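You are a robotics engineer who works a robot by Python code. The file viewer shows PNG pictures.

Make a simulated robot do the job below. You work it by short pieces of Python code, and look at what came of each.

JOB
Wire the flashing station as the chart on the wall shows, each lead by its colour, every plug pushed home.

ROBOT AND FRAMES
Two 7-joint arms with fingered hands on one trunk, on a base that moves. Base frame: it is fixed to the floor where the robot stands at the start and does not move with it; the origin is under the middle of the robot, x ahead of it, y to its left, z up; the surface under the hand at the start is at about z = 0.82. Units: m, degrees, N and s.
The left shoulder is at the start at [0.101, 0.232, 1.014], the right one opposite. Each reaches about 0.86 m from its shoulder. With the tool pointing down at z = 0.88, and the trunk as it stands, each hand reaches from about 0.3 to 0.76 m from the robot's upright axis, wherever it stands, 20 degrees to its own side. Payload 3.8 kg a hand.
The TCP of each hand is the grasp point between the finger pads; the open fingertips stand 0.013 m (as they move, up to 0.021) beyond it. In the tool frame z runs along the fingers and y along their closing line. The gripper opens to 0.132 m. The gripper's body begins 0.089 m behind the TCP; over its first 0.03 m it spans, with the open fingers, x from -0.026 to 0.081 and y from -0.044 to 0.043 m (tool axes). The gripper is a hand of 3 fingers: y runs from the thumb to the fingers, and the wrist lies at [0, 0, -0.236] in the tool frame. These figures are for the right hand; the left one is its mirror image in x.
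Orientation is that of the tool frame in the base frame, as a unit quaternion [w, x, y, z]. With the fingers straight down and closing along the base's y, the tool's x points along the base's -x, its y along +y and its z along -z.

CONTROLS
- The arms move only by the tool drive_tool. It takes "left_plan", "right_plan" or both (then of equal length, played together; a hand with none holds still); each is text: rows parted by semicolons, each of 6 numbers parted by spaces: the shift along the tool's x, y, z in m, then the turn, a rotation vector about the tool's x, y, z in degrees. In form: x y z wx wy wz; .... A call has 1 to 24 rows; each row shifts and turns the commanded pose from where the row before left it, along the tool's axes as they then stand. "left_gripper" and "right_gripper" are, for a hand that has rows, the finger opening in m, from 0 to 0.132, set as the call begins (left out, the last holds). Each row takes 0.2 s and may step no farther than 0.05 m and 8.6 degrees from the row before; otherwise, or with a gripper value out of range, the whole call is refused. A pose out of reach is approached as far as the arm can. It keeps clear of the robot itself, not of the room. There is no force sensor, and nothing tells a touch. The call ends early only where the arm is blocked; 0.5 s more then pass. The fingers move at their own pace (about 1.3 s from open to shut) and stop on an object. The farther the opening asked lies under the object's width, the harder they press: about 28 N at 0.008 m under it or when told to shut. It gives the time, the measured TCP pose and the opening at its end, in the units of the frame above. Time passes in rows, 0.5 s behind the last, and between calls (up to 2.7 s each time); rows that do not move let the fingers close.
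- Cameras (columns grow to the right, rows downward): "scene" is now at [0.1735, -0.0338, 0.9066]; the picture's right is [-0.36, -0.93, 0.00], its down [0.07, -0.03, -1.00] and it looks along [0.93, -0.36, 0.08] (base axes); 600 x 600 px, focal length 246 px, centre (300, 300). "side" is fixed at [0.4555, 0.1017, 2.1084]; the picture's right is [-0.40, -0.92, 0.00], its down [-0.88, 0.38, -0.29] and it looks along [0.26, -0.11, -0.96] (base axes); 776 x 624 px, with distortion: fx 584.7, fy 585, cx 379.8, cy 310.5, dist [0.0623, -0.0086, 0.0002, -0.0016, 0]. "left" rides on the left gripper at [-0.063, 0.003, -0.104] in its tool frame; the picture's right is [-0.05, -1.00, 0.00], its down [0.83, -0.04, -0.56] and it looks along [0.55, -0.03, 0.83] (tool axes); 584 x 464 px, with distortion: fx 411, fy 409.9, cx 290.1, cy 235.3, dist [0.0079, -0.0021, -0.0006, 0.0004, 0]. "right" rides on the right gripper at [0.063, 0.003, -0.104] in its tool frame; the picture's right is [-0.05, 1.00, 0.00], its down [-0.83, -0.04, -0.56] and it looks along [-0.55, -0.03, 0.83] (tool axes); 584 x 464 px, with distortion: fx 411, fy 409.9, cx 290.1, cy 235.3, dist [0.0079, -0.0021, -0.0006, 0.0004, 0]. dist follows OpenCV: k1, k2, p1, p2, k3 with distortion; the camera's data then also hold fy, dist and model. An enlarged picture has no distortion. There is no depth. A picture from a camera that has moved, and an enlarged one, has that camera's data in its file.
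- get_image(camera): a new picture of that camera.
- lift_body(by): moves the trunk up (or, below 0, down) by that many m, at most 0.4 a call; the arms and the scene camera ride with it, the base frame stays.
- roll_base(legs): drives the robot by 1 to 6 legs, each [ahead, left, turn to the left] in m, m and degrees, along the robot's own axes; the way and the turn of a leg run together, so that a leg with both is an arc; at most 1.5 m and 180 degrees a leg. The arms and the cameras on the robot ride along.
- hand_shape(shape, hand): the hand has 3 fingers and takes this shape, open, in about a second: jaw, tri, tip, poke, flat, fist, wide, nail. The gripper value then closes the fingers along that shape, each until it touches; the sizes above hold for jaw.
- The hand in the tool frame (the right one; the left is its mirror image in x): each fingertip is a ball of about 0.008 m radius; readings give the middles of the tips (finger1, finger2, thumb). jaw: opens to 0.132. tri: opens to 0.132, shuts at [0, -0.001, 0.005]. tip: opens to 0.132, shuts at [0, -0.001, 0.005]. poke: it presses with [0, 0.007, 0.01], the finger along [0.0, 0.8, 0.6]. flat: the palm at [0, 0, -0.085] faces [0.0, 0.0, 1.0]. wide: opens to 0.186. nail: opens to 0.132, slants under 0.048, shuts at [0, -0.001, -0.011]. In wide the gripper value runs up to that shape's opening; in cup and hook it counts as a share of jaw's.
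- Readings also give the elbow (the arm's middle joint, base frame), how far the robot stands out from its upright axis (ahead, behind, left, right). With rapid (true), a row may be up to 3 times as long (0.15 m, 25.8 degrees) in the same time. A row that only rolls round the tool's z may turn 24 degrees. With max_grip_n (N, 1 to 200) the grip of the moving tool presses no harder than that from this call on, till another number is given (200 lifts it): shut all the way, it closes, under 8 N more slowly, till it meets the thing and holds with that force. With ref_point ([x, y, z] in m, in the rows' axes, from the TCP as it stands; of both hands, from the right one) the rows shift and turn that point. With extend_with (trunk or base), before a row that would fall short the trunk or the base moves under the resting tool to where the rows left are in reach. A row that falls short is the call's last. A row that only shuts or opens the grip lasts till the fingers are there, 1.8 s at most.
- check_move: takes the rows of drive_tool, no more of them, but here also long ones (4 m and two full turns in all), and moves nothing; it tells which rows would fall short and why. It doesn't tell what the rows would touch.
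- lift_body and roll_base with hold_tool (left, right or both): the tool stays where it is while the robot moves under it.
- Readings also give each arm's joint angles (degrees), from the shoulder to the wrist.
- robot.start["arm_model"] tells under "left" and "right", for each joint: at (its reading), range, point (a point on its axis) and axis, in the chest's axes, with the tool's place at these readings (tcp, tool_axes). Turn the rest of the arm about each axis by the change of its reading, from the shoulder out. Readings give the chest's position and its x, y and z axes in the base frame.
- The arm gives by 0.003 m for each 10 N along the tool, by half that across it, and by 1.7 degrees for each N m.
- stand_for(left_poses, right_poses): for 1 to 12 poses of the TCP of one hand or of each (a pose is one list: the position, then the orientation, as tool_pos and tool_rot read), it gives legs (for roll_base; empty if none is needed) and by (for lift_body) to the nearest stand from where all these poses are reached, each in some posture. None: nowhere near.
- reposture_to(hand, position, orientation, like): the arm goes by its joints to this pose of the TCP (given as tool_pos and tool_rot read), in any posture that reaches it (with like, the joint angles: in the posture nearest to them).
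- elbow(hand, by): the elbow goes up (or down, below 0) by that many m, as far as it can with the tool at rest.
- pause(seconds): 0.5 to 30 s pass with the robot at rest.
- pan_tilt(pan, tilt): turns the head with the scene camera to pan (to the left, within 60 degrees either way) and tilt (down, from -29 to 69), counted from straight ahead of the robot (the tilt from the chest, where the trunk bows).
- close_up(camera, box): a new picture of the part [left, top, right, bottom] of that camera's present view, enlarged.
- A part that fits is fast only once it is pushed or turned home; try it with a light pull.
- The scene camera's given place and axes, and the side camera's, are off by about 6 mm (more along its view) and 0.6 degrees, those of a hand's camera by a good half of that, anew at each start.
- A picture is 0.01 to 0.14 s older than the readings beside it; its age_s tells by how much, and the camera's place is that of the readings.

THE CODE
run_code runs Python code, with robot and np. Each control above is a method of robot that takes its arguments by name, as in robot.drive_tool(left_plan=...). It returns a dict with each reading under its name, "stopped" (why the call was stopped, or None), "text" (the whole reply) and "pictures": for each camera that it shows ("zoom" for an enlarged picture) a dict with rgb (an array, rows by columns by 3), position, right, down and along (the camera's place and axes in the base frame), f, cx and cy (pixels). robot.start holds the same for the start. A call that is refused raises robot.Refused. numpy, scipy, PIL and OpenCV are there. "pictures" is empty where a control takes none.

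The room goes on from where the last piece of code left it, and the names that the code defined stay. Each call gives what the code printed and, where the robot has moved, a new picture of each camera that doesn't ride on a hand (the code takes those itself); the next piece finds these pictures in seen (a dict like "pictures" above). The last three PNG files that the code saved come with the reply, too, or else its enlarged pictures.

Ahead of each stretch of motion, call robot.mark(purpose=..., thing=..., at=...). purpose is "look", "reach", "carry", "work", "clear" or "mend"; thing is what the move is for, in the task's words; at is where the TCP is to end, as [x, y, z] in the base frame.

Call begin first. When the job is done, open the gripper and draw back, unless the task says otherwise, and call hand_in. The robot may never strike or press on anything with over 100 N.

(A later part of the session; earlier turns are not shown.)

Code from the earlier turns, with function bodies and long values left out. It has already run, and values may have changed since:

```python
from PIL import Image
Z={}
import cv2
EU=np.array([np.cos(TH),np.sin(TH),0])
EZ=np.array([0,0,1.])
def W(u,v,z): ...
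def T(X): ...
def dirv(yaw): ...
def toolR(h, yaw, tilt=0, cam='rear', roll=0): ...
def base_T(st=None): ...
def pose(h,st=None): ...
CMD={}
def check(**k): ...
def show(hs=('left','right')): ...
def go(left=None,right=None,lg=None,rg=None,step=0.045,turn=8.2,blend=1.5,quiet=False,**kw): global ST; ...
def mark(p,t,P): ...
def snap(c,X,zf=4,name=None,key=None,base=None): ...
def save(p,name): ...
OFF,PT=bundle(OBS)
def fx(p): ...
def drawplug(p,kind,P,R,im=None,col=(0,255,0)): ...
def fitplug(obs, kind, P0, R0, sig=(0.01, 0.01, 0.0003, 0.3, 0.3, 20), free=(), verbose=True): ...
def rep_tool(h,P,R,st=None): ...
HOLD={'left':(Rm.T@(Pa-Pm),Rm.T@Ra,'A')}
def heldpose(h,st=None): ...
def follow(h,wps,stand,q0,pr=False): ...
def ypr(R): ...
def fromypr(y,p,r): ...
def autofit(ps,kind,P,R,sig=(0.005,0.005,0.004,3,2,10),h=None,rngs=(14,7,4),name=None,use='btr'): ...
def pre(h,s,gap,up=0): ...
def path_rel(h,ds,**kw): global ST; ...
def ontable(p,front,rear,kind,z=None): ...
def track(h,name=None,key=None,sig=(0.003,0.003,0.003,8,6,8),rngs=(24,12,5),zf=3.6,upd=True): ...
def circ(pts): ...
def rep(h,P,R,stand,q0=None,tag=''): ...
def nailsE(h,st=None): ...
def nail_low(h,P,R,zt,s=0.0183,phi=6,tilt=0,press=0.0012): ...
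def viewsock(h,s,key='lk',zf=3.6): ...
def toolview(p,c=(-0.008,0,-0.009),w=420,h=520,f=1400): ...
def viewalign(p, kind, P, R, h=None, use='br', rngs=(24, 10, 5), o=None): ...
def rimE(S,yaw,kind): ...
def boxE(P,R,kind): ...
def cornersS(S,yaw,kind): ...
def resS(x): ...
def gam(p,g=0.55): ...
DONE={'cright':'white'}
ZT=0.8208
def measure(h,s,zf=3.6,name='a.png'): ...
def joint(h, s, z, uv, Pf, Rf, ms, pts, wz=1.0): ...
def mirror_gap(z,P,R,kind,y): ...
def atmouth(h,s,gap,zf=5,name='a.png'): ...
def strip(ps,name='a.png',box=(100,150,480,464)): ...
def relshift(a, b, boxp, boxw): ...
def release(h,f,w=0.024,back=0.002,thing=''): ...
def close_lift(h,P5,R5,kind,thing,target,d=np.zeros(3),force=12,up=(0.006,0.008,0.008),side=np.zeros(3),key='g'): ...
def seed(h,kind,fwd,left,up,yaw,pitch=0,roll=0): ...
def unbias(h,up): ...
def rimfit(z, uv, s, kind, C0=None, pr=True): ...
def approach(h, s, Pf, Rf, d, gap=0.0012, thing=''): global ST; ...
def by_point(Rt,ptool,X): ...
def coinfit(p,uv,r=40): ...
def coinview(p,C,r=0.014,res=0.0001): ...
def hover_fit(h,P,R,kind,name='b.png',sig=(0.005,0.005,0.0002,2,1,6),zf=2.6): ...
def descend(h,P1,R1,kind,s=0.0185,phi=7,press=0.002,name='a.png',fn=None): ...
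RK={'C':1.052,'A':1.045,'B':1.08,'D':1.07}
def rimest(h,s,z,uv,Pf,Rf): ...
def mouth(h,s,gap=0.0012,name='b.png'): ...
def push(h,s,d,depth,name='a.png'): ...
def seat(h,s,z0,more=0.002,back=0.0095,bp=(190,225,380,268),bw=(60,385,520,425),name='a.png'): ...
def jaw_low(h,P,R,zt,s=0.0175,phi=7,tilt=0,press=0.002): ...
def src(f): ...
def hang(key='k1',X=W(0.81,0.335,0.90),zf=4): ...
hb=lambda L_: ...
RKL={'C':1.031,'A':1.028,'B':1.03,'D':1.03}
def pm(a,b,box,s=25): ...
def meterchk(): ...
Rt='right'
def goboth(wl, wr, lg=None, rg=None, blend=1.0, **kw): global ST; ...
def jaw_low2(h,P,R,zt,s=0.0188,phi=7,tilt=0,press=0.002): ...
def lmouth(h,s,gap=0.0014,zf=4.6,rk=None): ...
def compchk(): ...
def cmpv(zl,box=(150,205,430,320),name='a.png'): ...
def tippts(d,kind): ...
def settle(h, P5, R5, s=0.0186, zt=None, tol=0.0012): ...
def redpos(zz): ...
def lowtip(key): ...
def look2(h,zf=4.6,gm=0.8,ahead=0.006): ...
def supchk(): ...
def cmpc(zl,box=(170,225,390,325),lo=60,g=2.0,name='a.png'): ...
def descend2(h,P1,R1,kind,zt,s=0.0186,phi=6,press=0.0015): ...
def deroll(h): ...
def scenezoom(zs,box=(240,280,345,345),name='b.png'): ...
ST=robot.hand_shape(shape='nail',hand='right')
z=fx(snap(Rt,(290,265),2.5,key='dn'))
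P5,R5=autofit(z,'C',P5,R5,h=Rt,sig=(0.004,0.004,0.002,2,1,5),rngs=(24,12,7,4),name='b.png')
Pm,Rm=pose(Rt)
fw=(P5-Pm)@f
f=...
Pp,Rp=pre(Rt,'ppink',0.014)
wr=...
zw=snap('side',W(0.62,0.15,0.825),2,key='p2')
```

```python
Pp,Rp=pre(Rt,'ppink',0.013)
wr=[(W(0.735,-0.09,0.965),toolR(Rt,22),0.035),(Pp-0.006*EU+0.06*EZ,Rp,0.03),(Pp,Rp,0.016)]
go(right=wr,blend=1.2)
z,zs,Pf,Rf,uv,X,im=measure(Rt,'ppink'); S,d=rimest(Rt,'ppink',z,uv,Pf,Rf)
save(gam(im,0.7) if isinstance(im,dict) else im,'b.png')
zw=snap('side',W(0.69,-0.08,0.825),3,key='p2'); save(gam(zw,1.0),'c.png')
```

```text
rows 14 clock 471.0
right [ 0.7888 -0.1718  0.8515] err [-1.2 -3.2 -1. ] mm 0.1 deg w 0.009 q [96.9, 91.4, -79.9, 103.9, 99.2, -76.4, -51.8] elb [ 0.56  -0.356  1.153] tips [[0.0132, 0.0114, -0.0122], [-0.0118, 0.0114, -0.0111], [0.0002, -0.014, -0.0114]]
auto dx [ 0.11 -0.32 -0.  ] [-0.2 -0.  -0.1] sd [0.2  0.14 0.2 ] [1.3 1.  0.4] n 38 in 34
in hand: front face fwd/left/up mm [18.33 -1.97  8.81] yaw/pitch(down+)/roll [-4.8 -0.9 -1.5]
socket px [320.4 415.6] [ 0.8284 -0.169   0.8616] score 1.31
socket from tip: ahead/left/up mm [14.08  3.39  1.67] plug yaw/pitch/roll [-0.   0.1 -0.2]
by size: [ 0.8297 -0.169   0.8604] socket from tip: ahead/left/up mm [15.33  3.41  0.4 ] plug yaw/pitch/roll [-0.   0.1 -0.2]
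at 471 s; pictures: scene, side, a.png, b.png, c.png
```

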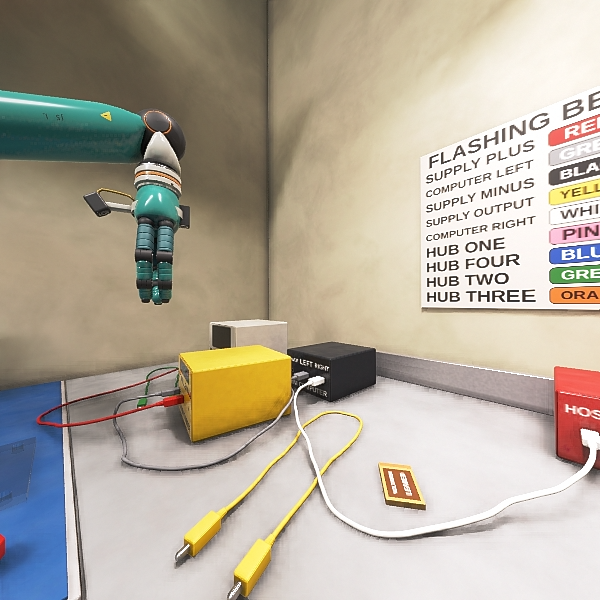

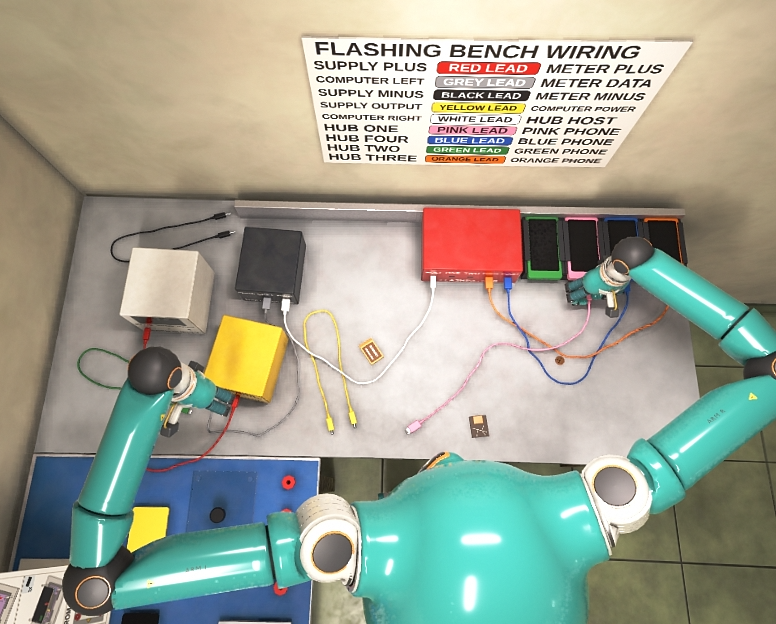

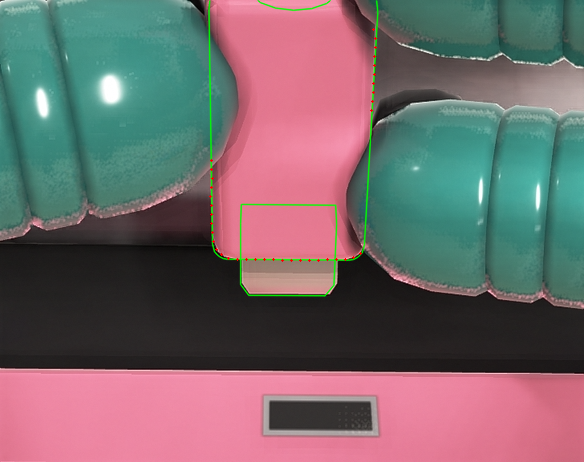

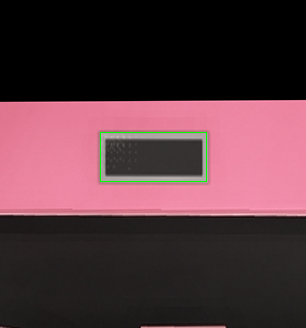

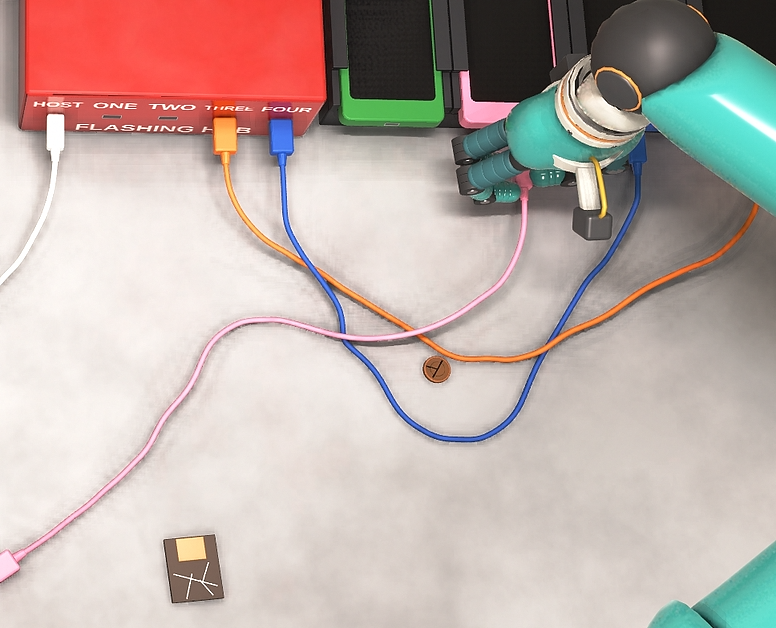

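```python
d=np.array([0.0147,0.0034,0.0009])
S=approach(Rt,'ppink',Pf,Rf,d,gap=0.0018,thing='pink lead into the pink phone')
za,zs,P,R,d1,d2=mouth(Rt,'ppink',gap=0.0018)
```

```text
right [ 0.8017 -0.1668  0.8539] err [-1.2 -1.7  0.5] mm 0.3 deg w 0.009 q [97.3, 89.2, -79.5, 100.9, 99.3, -77.3, -52.6] elb [ 0.572 -0.346  1.149] tips [[0.0132, 0.0114, -0.0122], [-0.0118, 0.0114, -0.0111], [0.0002, -0.014, -0.0114]]
shift [-0.2 -0.2] n 46 in 32
score 1.23
socket from tip: ahead/left/up mm [ 1.8  -1.2   0.05] plug yaw/pitch/roll [ 0.1  0.1 -0.1]
by size: [ 0.8293 -0.1686  0.8621] socket from tip: ahead/left/up mm [ 2.01 -1.17 -0.3 ] plug yaw/pitch/roll [ 0.1  0.1 -0.1]
at 472 s; pictures: scene, side, b.png
```

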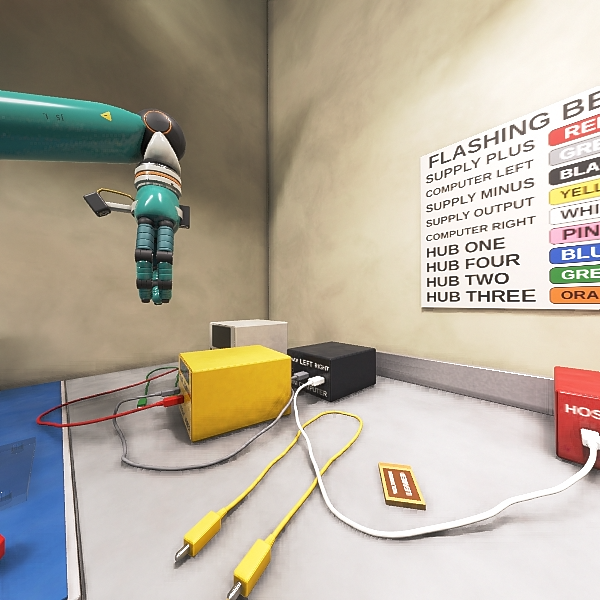

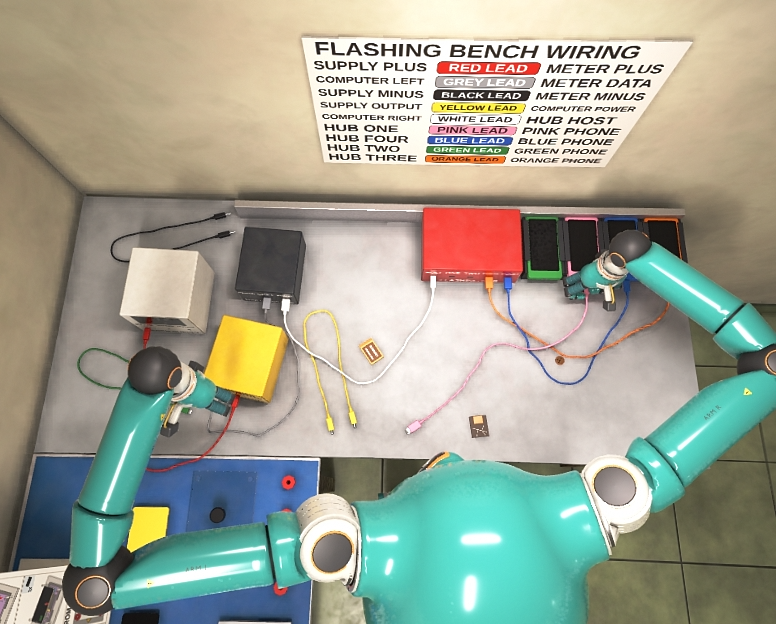

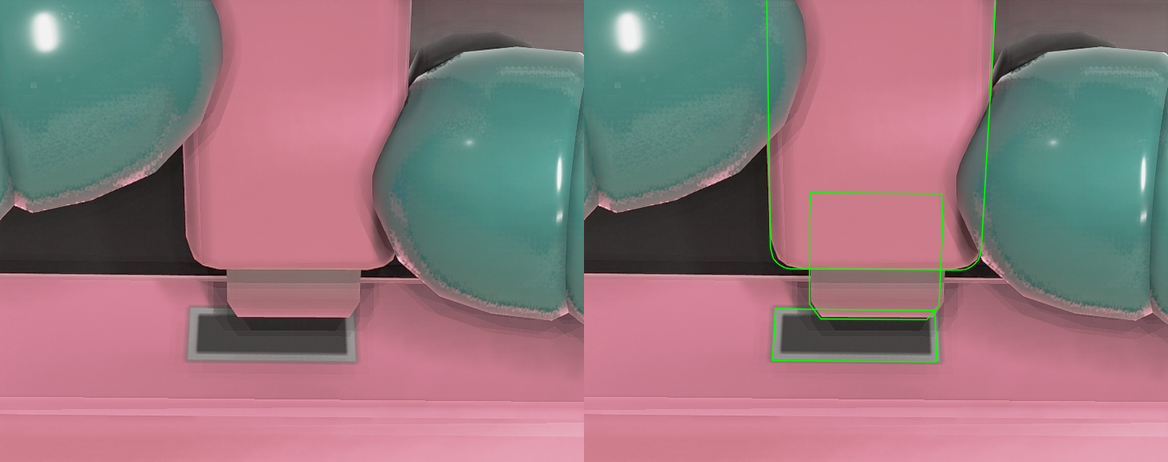

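```python
d=np.array([0.0019,-0.0012,-0.0001]); f_=EU
mark('work','push pink lead home into the pink phone',CMD[Rt][0]+0.014*f_)
z0=push(Rt,'ppink',d,0.012)
```

```text
right [ 0.8131 -0.1686  0.8524] err [-3.7 -2.3 -0.9] mm 0.4 deg w 0.0091 q [97.2, 87.6, -79.3, 97.8, 99.2, -77.8, -53.9] elb [ 0.58  -0.342  1.149] tips [[0.0132, 0.0114, -0.0122], [-0.0118, 0.0114, -0.0111], [0.0002, -0.014, -0.0114]]
at 473 s; pictures: scene, side, a.png
```

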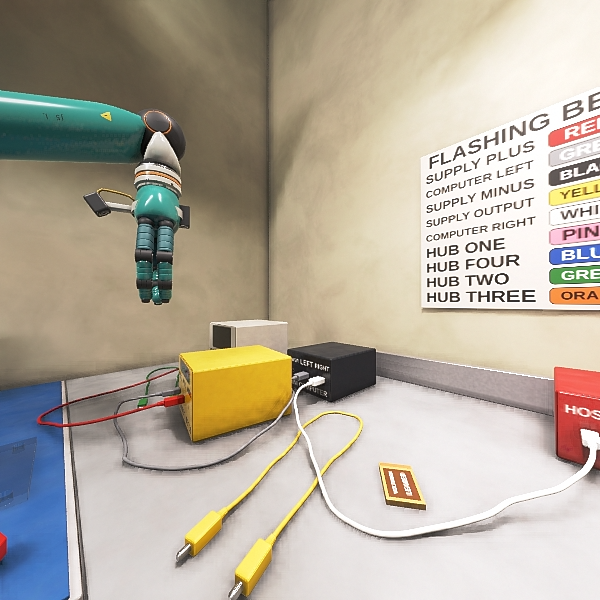

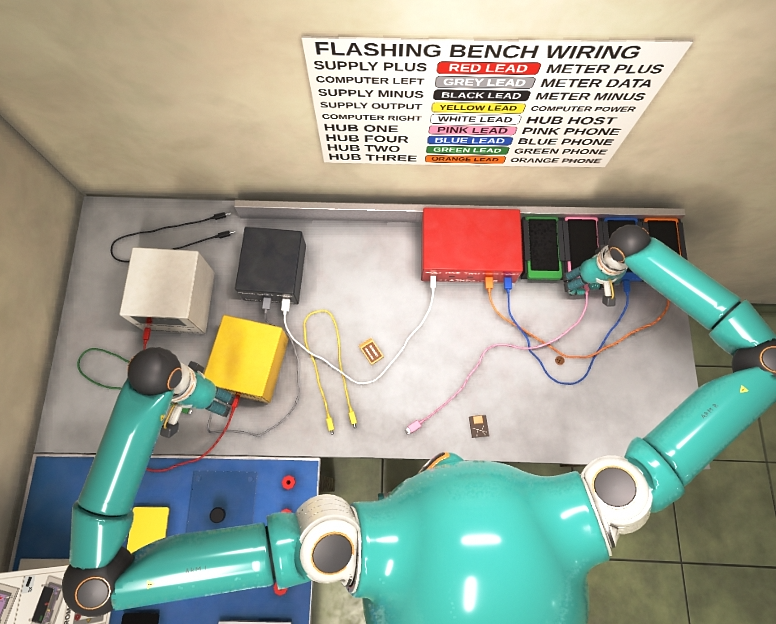

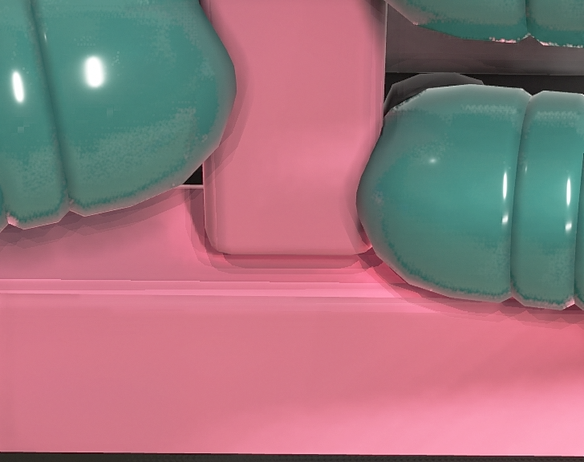

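```python
path_rel(Rt,[0.003*f_]); show((Rt,))
z1,_=viewsock(Rt,'ppink',zf=4); cmpc([z0,z1],box=(170,205,400,325))
print(relshift(z0,z1,(200,225,340,262),(20,270,180,305)),relshift(z0,z1,(200,225,340,262),(60,440,520,462)))
zw=snap('side',W(0.86,-0.17,0.86),6,key='p3'); save(gam(zw,1.0),'b.png')
```

```text
right [ 0.8131 -0.1677  0.8519] err [-6.7 -1.4 -1.4] mm 0.6 deg w 0.0091 q [97.2, 87.3, -79.2, 97.3, 99.3, -78.0, -54.2] elb [ 0.579 -0.34   1.149] tips [[0.0132, 0.0114, -0.0122], [-0.0128, 0.0109, -0.0118], [0.0002, -0.014, -0.0114]]
[(np.int64(-2), np.int64(-2), 0.87), (np.int64(28), np.int64(-10), 0.92)] [(np.int64(-2), np.int64(-2), 0.87), (np.int64(30), np.int64(-8), 0.99)]
at 474 s; pictures: scene, side, a.png, b.png
```

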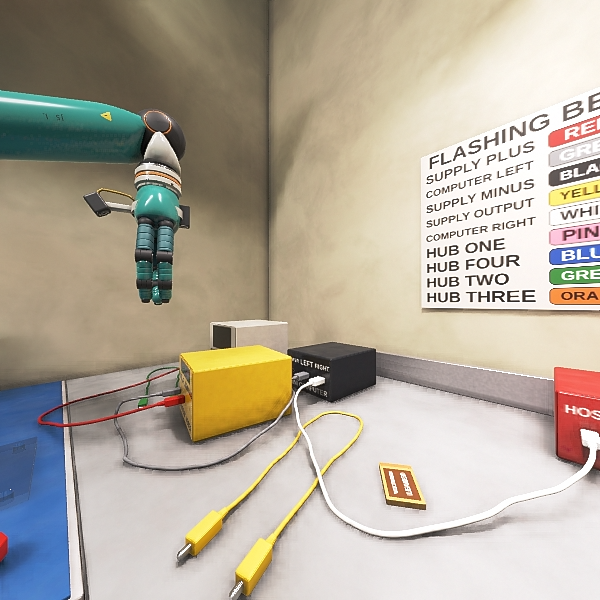

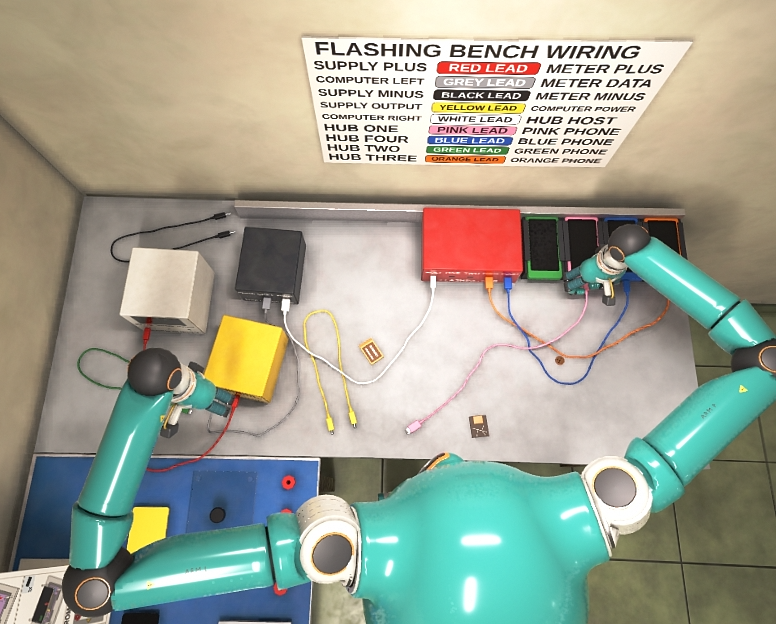

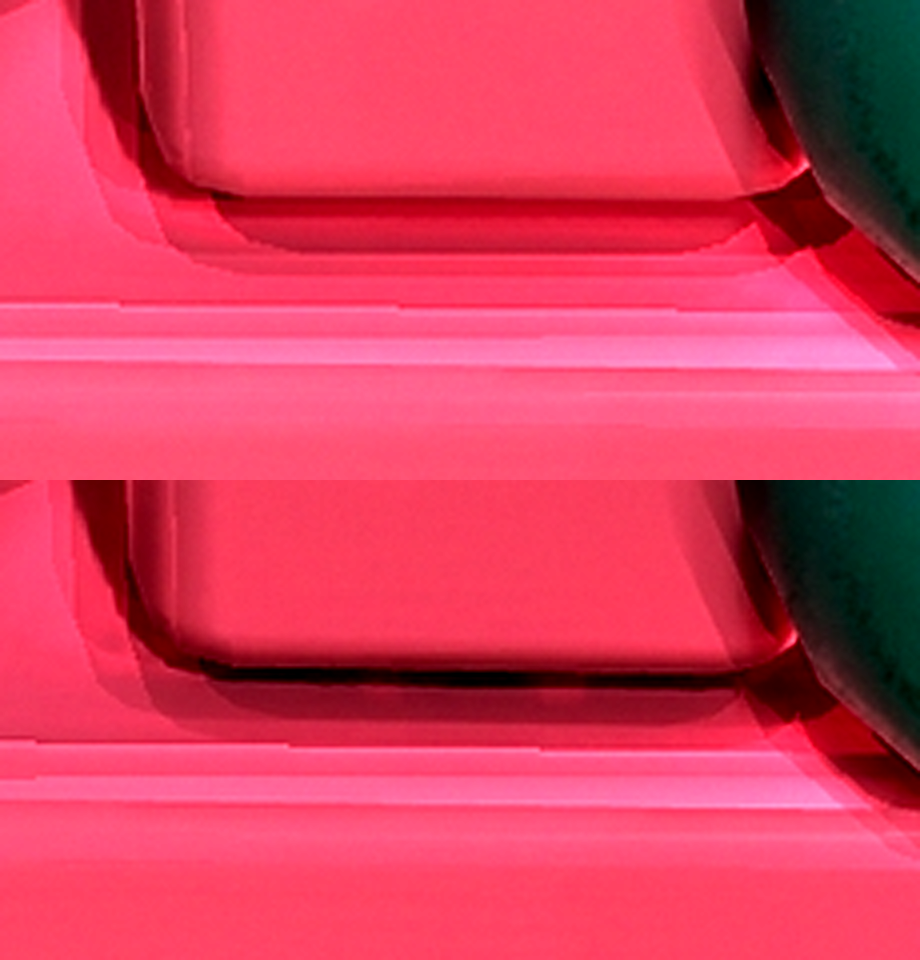

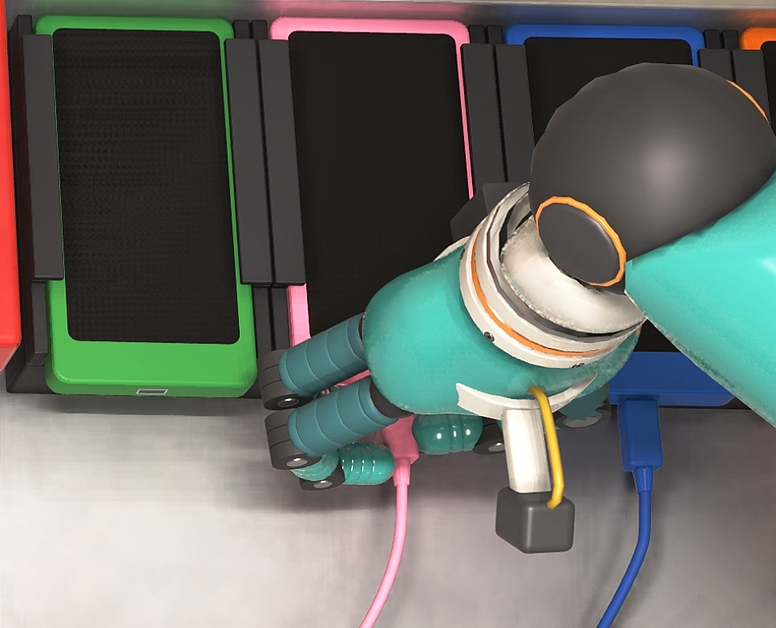

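```python
path_rel(Rt,[0.002*f_]); show((Rt,))
z2,_=viewsock(Rt,'ppink',zf=4)
mark('work','light pull on pink lead in the pink phone',CMD[Rt][0]-0.010*f_)
path_rel(Rt,[-0.005*f_]*2); show((Rt,))
z3,_=viewsock(Rt,'ppink',zf=4)
cmpc([z1,z2,z3],box=(170,225,400,305))
for zz in (z2,z3): print(relshift(z1,zz,(200,225,340,258),(20,262,180,297)))
zw=snap('side',W(0.86,-0.17,0.86),6,key='p4'); print(pm(Z['p3']['rgb'],Z['p4']['rgb'],(262,8,330,60)),pm(Z['p3']['rgb'],Z['p4']['rgb'],(30,8,100,60)))
```

```text
right [ 0.8136 -0.1675  0.8518] err [-8.2 -1.1 -1.5] mm 0.6 deg w 0.0089 q [97.2, 87.1, -79.2, 97.0, 99.3, -78.1, -54.3] elb [ 0.581 -0.34   1.146] tips [[0.0132, 0.0114, -0.0122], [-0.0121, 0.0109, -0.0111], [0.0002, -0.014, -0.0114]]
right [ 0.8112 -0.1668  0.8519] err [-0.6 -0.5 -1.4] mm 0.3 deg w 0.0084 q [96.9, 88.0, -78.9, 98.8, 99.1, -77.6, -53.4] elb [ 0.577 -0.346  1.149] tips [[0.012, 0.0119, -0.0103], [-0.0121, 0.0109, -0.0111], [0.0002, -0.014, -0.0114]]
[(np.int64(-1), np.int64(-3), 0.98), (np.int64(-20), np.int64(-4), 0.92)]
[(np.int64(-2), np.int64(8), 0.98), (np.int64(-9), np.int64(8), 0.91)]
(np.int64(1), np.int64(3), 0.96) (np.int64(0), np.int64(0), 1.0)
at 475 s; pictures: scene, side, a.png
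```

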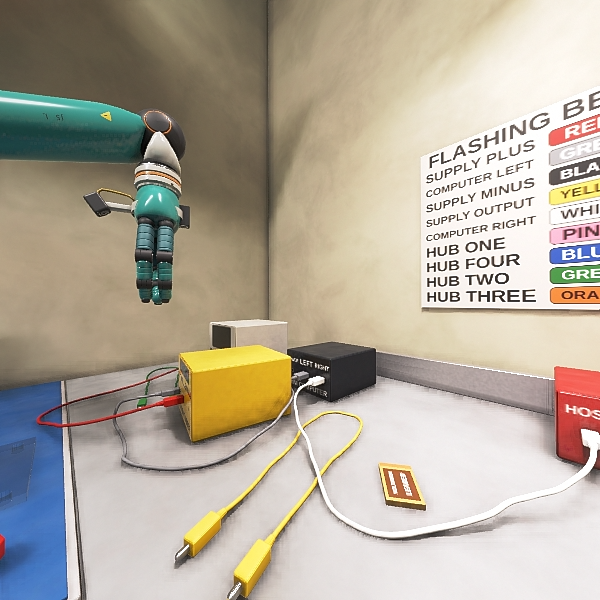

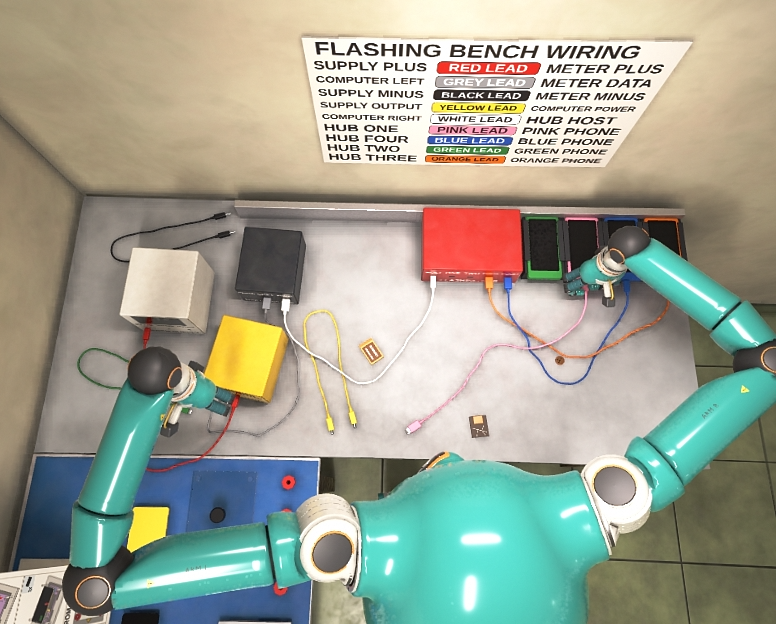

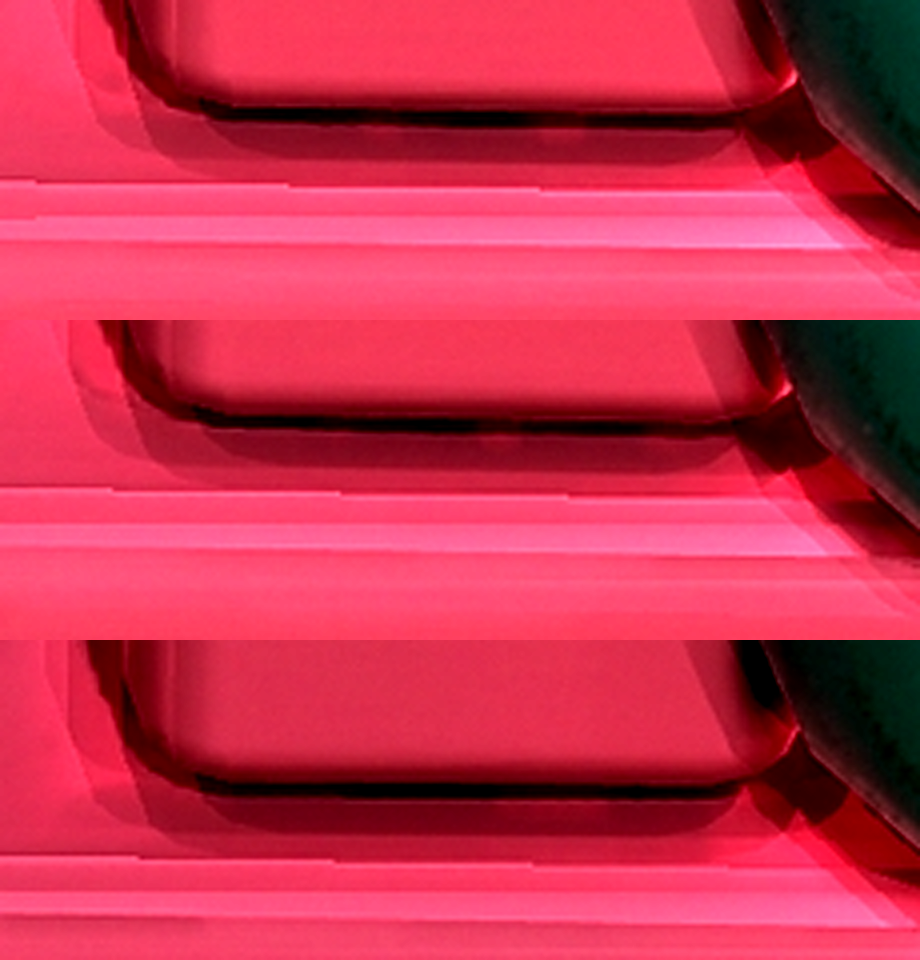

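```python
DONE['ppink']='pink'
zp=snap('side',W(0.50,0.21,0.825),6,key='p1'); save(gam(zp,1.3),'a.png')
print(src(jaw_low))
```

```text
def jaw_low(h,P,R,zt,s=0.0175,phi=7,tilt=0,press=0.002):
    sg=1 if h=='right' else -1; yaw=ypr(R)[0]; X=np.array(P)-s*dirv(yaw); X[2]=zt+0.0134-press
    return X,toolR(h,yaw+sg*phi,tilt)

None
at 475 s; pictures: a.png
```

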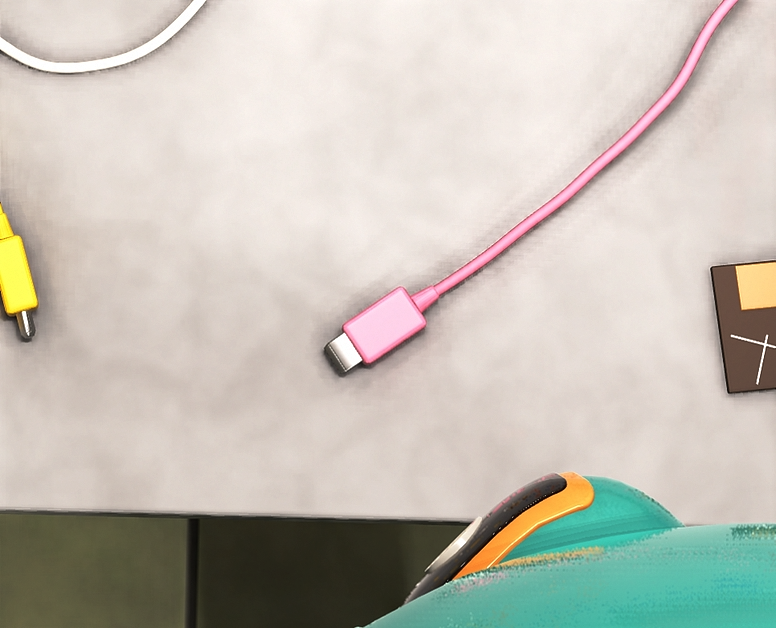

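```python
PA,RA=ontable(zp,(355,345),(414,305),'A'); PA=PA+0.003*EU; print(T(PA).round(4),ypr(RA).round(1))
Pg,Rg=jaw_low2(Rt,PA,RA,ZT,s=0.0188,phi=6,press=0.0015)
Pc,Rc=release(Rt,f_,w=0.022,back=0.001,thing='pink lead in the pink phone')
wr=[(Pc+0.035*EZ-0.004*EU,Rc,0.02),(W(0.74,-0.10,0.97),toolR(Rt,30)),(Pg+0.12*EZ,Rg)]
r=check(right=wr)
if 'every row' in r['text']:
    mark('reach','pink lead, large plug',Pg)
    go(right=wr,blend=1.2)
    ST=robot.hand_shape(shape='jaw',hand='right'); CMD.pop(Rt,None)
    go(right=[(Pg+0.035*EZ,Rg,0.014)],rg=0.025)
    P1,R1=hover_fit(Rt,PA,RA,'A')
```

```text
[0.4915 0.2221 0.8258] [124.7   0.    0. ]
N 19 every row is in reach
right fingertips at the last pose, as now bent (base frame): [[0.524, -0.041, 0.963], [0.518, -0.018, 0.963], [0.559, -0.019, 0.964]]
rows 19 clock 481.2
right [0.4982 0.205  0.951 ] err [-3.4 -1.2 -1.7] mm 0.4 deg w 0.0204 q [123.9, 29.5, -68.3, 125.9, 104.3, -89.5, -87.6] elb [ 0.681 -0.03   1.185] tips [[0.0123, 0.0191, -0.011], [-0.0121, 0.0191, -0.0111], [0.0001, -0.0199, -0.0122]]
rows 8 clock 484.2
right [0.5017 0.2068 0.8705] err [0.1 0.7 2.8] mm 0.5 deg w 0.0289 q [116.1, 26.9, -77.6, 127.1, 91.4, -85.4, -87.1] elb [ 0.686 -0.028  1.13 ] tips [[0.0117, 0.0199, 0.0047], [-0.0119, 0.0205, 0.0052], [0.0004, -0.0251, 0.0036]]
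auto dx [ 0.96 -0.09  0.07] [ 0.1  0.4 -0.1] sd [0.18 0.12 0.2 ] [1.5 0.8 0.3] n 91 in 81
[0.491  0.2229 0.8259] [124.6   0.4   0.1]
at 484 s; pictures: scene, side, b.png
```

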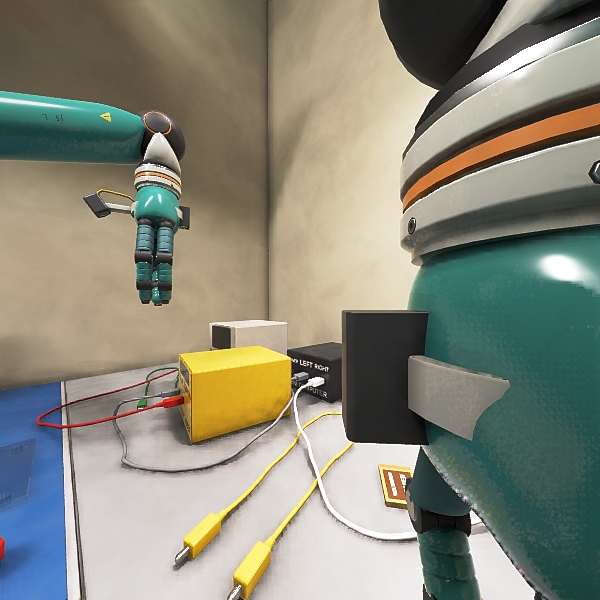

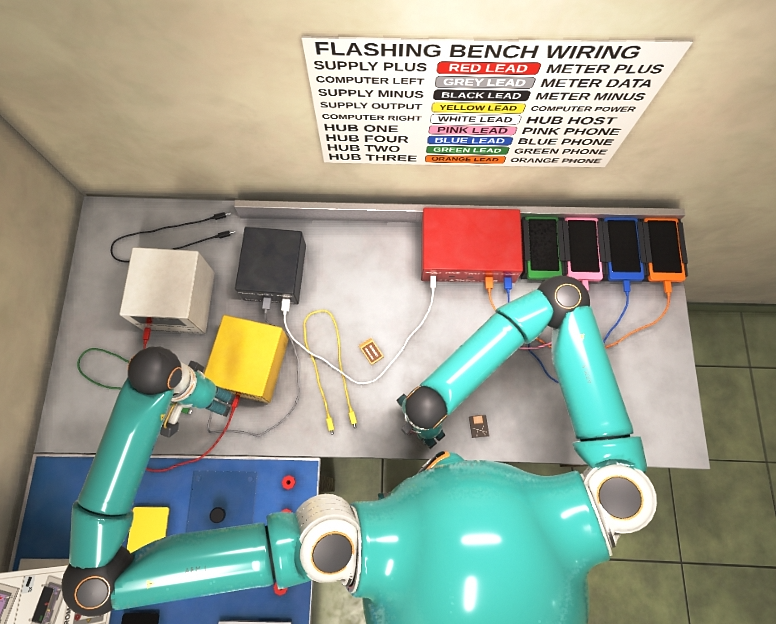

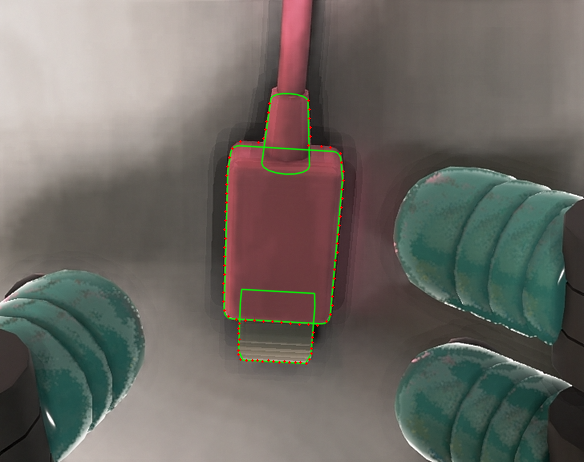

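```python
P5,R5=descend2(Rt,P1,R1,'A',ZT,s=0.0188,phi=6,press=0.0015)
```

```text
rows 5 clock 485.7
right [0.5021 0.2047 0.8345] err [ 1.1 -1.6  4.6] mm 0.7 deg w 0.0255 q [113.0, 25.9, -82.6, 126.6, 85.7, -82.8, -86.5] elb [ 0.688 -0.027  1.108] tips [[0.0117, 0.0199, 0.0047], [-0.0119, 0.0205, 0.0052], [-0.0005, -0.0228, 0.0042]]
auto dx [-0.94  0.49  0.67] [-0.1  0.3  0.1] sd [0.37 0.11 0.44] [1.4 0.8 0.3] n 99 in 76
in hand: front face fwd/left/up mm [20.11 -2.99 -7.98] yaw/pitch(down+)/roll [-6.   0.7 -0.3]
at 486 s; pictures: scene, side, a.png
```

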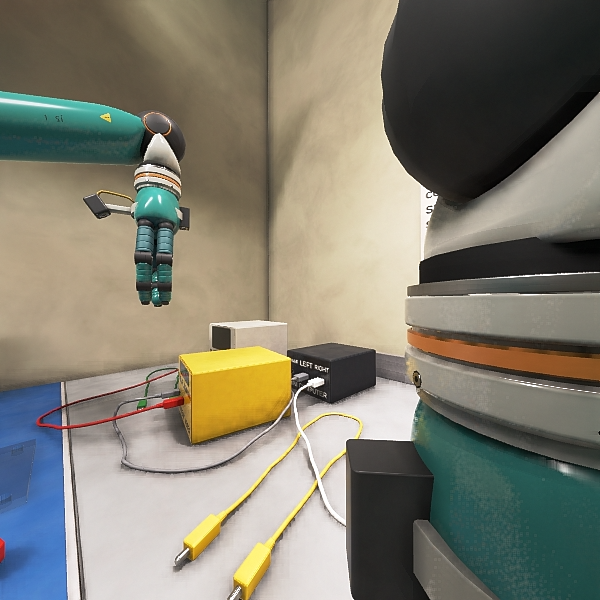

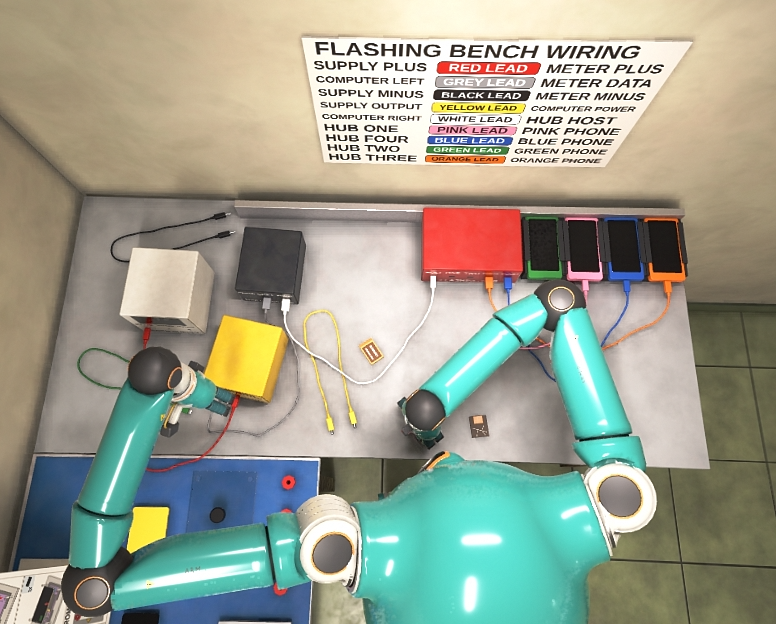

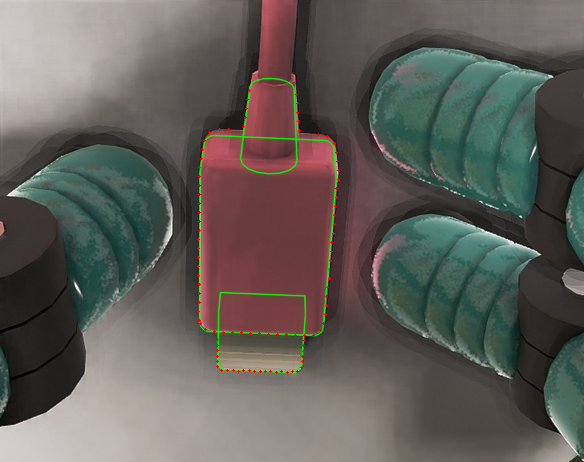

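```python
f=dirv(ypr(R5)[0]); l=dirv(ypr(R5)[0]+90)
path_rel(Rt,[0.0016*f-0.0005*l+0.0012*EZ]); show((Rt,))
Pm,Rm=pose(Rt); fw=(P5-Pm)@f; print(fw)
if 0.0178<fw<0.0203:
    r=close_lift(Rt,P5,R5,'A','pink lead to hub ONE',PT['one']-0.03*EU,key='g')
```

```text
right [0.5023 0.2079 0.8348] err [ 1.9 -0.   3.7] mm 0.4 deg w 0.0246 q [113.2, 25.5, -82.6, 126.3, 85.6, -82.9, -86.2] elb [ 0.684 -0.023  1.111] tips [[0.0117, 0.0199, 0.0047], [-0.012, 0.0209, 0.004], [-0.0007, -0.02, 0.0043]]
0.01784382792811456
right [0.5033 0.2073 0.8561] err [ 2.8 -0.6  3. ] mm 0.6 deg w 0.011 q [115.1, 26.3, -79.8, 126.8, 89.1, -84.1, -86.5] elb [ 0.688 -0.026  1.121] tips [[0.0116, 0.0122, 0.0043], [-0.0116, 0.0152, 0.0047], [0.0006, -0.0136, 0.0038]]
auto dx [-0.94 -0.92  1.66] [ 0.5 11.8 -4. ] sd [0.48 0.1  0.63] [1.2 0.7 0.3] n 65 in 42
in hand: front face fwd/left/up mm [16.88 -1.42 -6.56] yaw/pitch(down+)/roll [-9.9 12.4  0.1]
at 488 s; pictures: scene, side, a.png
```

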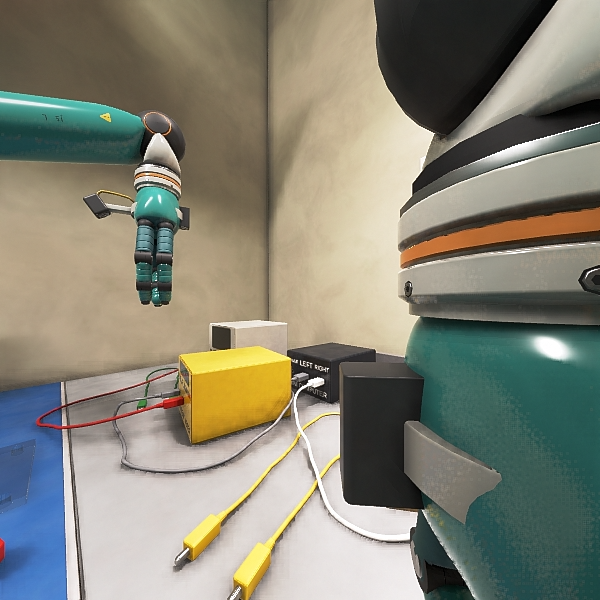

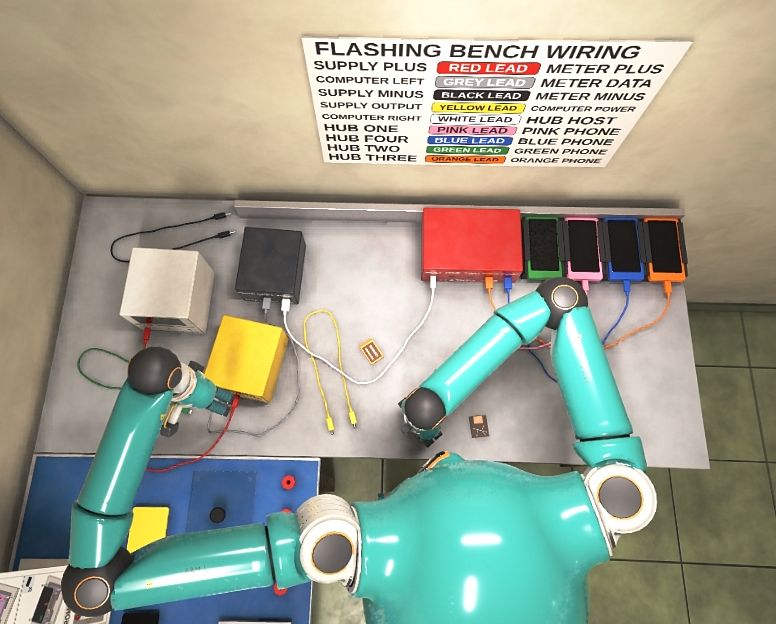

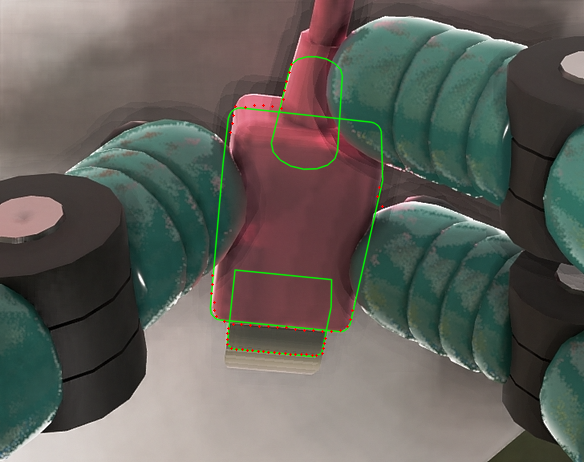

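```python
P,R=heldpose(Rt)
z=fx(snap(Rt,P-0.010*R[:,0],2.8,key='g'))
g=gam(z,0.6); Image.fromarray(cv2.resize(g['rgb'],None,fx=2,fy=2,interpolation=cv2.INTER_CUBIC)).save('a.png')
```

```text
at 488 s; pictures: a.png
```

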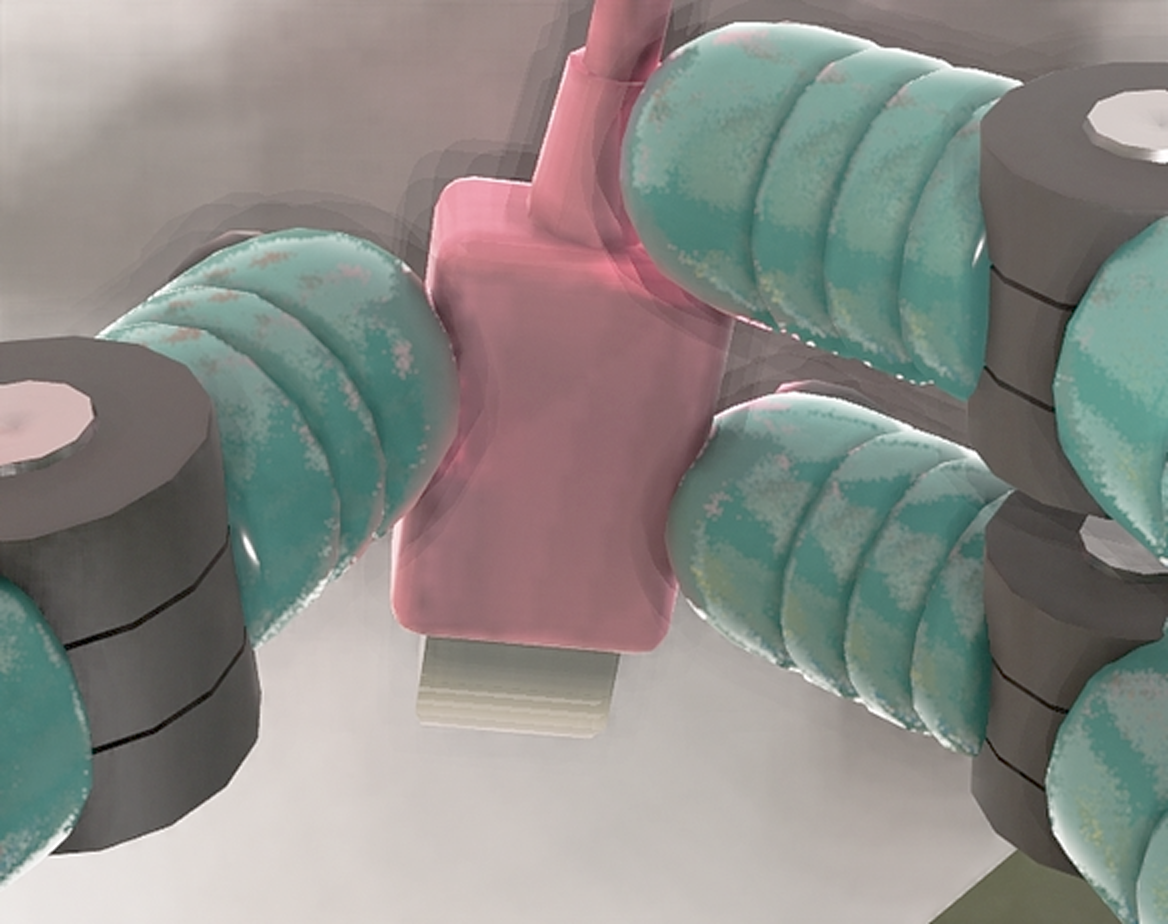

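```python
obs={'b':hb([(480,178),(520,182),(435,215),(428,275),(394,540),(391,595),(430,635),(520,643),(635,653),(673,610),(729,335),(716,405)]),
     't':hb([(425,650),(418,700),(440,728),(510,733),(585,738),(611,700),(618,665)]),
     'r':hb([(565,70),(548,130),(534,175),(580,48)])}
Pm,Rm=pose(Rt); y_,p_,r_=ypr(R)
R0=fromypr(y_,0,0)
P6,R6,_=fitplug([(z,obs)],'A',P,R0,sig=(0.003,0.003,0.002,5,5,10))
p,r=rep_tool(Rt,P6,R6)
g=gam(z,0.6); save(drawplug(g,'A',P6,R6),'a.png')
```

```text
fit dx [ 0.52 -0.03  0.77] [-0.7 -1.7 -1.3] sd [0.42 0.08 0.59] [1.2 1.  0.3] {} res px [-0.1  0.4 -0.3 -0.5  0.5 -0.7  2.5  1.6  0.4 -1.  -0.9 -0.3 -1.8 -0.4  0.6 -0.5 -1.9 -0.6 -0.5 -1.6 -0.5  0.9  2.1]
in hand: front face fwd/left/up mm [17.38 -1.53 -5.79] yaw/pitch(down+)/roll [-11.2  -1.7  -0.7]
at 488 s; pictures: a.png
```

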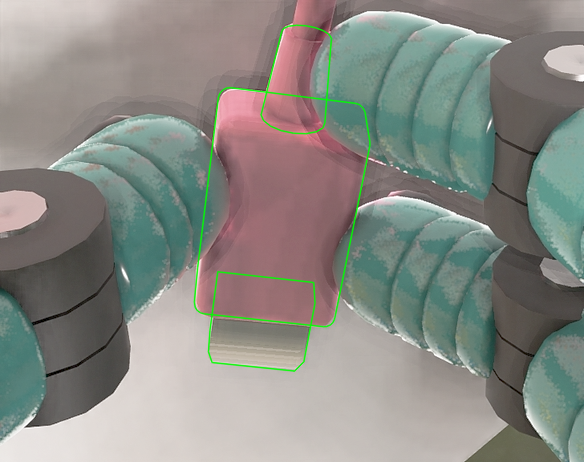

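```python
HOLD[Rt]=(p,r,'A'); unbias(Rt,-7.5)
Pp,Rp=pre(Rt,'one',0.012); print(T(Pp))
wr=[(W(0.55,0.20,0.895),toolR(Rt,95),0.03),(W(0.66,0.15,0.90),toolR(Rt,35),0.035),(Pp-0.035*EU+0.006*EZ,Rp,0.03),(Pp,Rp,0.014)]
r=check(right=wr)
if 'every row' in r['text']:
    go(right=wr,blend=1.2)
    z,zs,Pf,Rf,uv,X,im=measure(Rt,'one'); S,d=rimest(Rt,'one',z,uv,Pf,Rf)
    save(im,'b.png')
```

```text
hold [-18.6  -1.6   7.5]
[0.7905 0.1284 0.869 ]
N 20 every row is in reach
right fingertips at the last pose, as now bent (base frame): [[0.765, -0.2, 0.867], [0.789, -0.204, 0.866], [0.771, -0.228, 0.867]]
rows 19 clock 492.7
right [0.7921 0.1287 0.8712] err [1.6 0.3 2.2] mm 0.3 deg w 0.011 q [110.6, 48.2, -79.9, 89.1, 96.7, -84.3, -27.8] elb [ 0.692 -0.154  1.133] tips [[0.0116, 0.0122, 0.0043], [-0.0116, 0.0152, 0.0047], [0.0006, -0.0136, 0.0038]]
auto dx [ 0.36 -0.1   0.01] [-2.4  0.2 -0.3] sd [0.18 0.1  0.2 ] [1.  1.  0.4] n 38 in 32
in hand: front face fwd/left/up mm [18.97 -1.77 -7.47] yaw/pitch(down+)/roll [-11.5  -1.5  -3.2]
socket px [259.2 377.8] [0.8309 0.1302 0.8612] score 1.57
socket from tip: ahead/left/up mm [10.11 -0.59 -1.84] plug yaw/pitch/roll [-0.2  0.4 -2.3]
by size: [0.831  0.1302 0.8609] socket from tip: ahead/left/up mm [10.28 -0.62 -2.16] plug yaw/pitch/roll [-0.2  0.4 -2.3]
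at 493 s; pictures: scene, side, a.png, b.png
```

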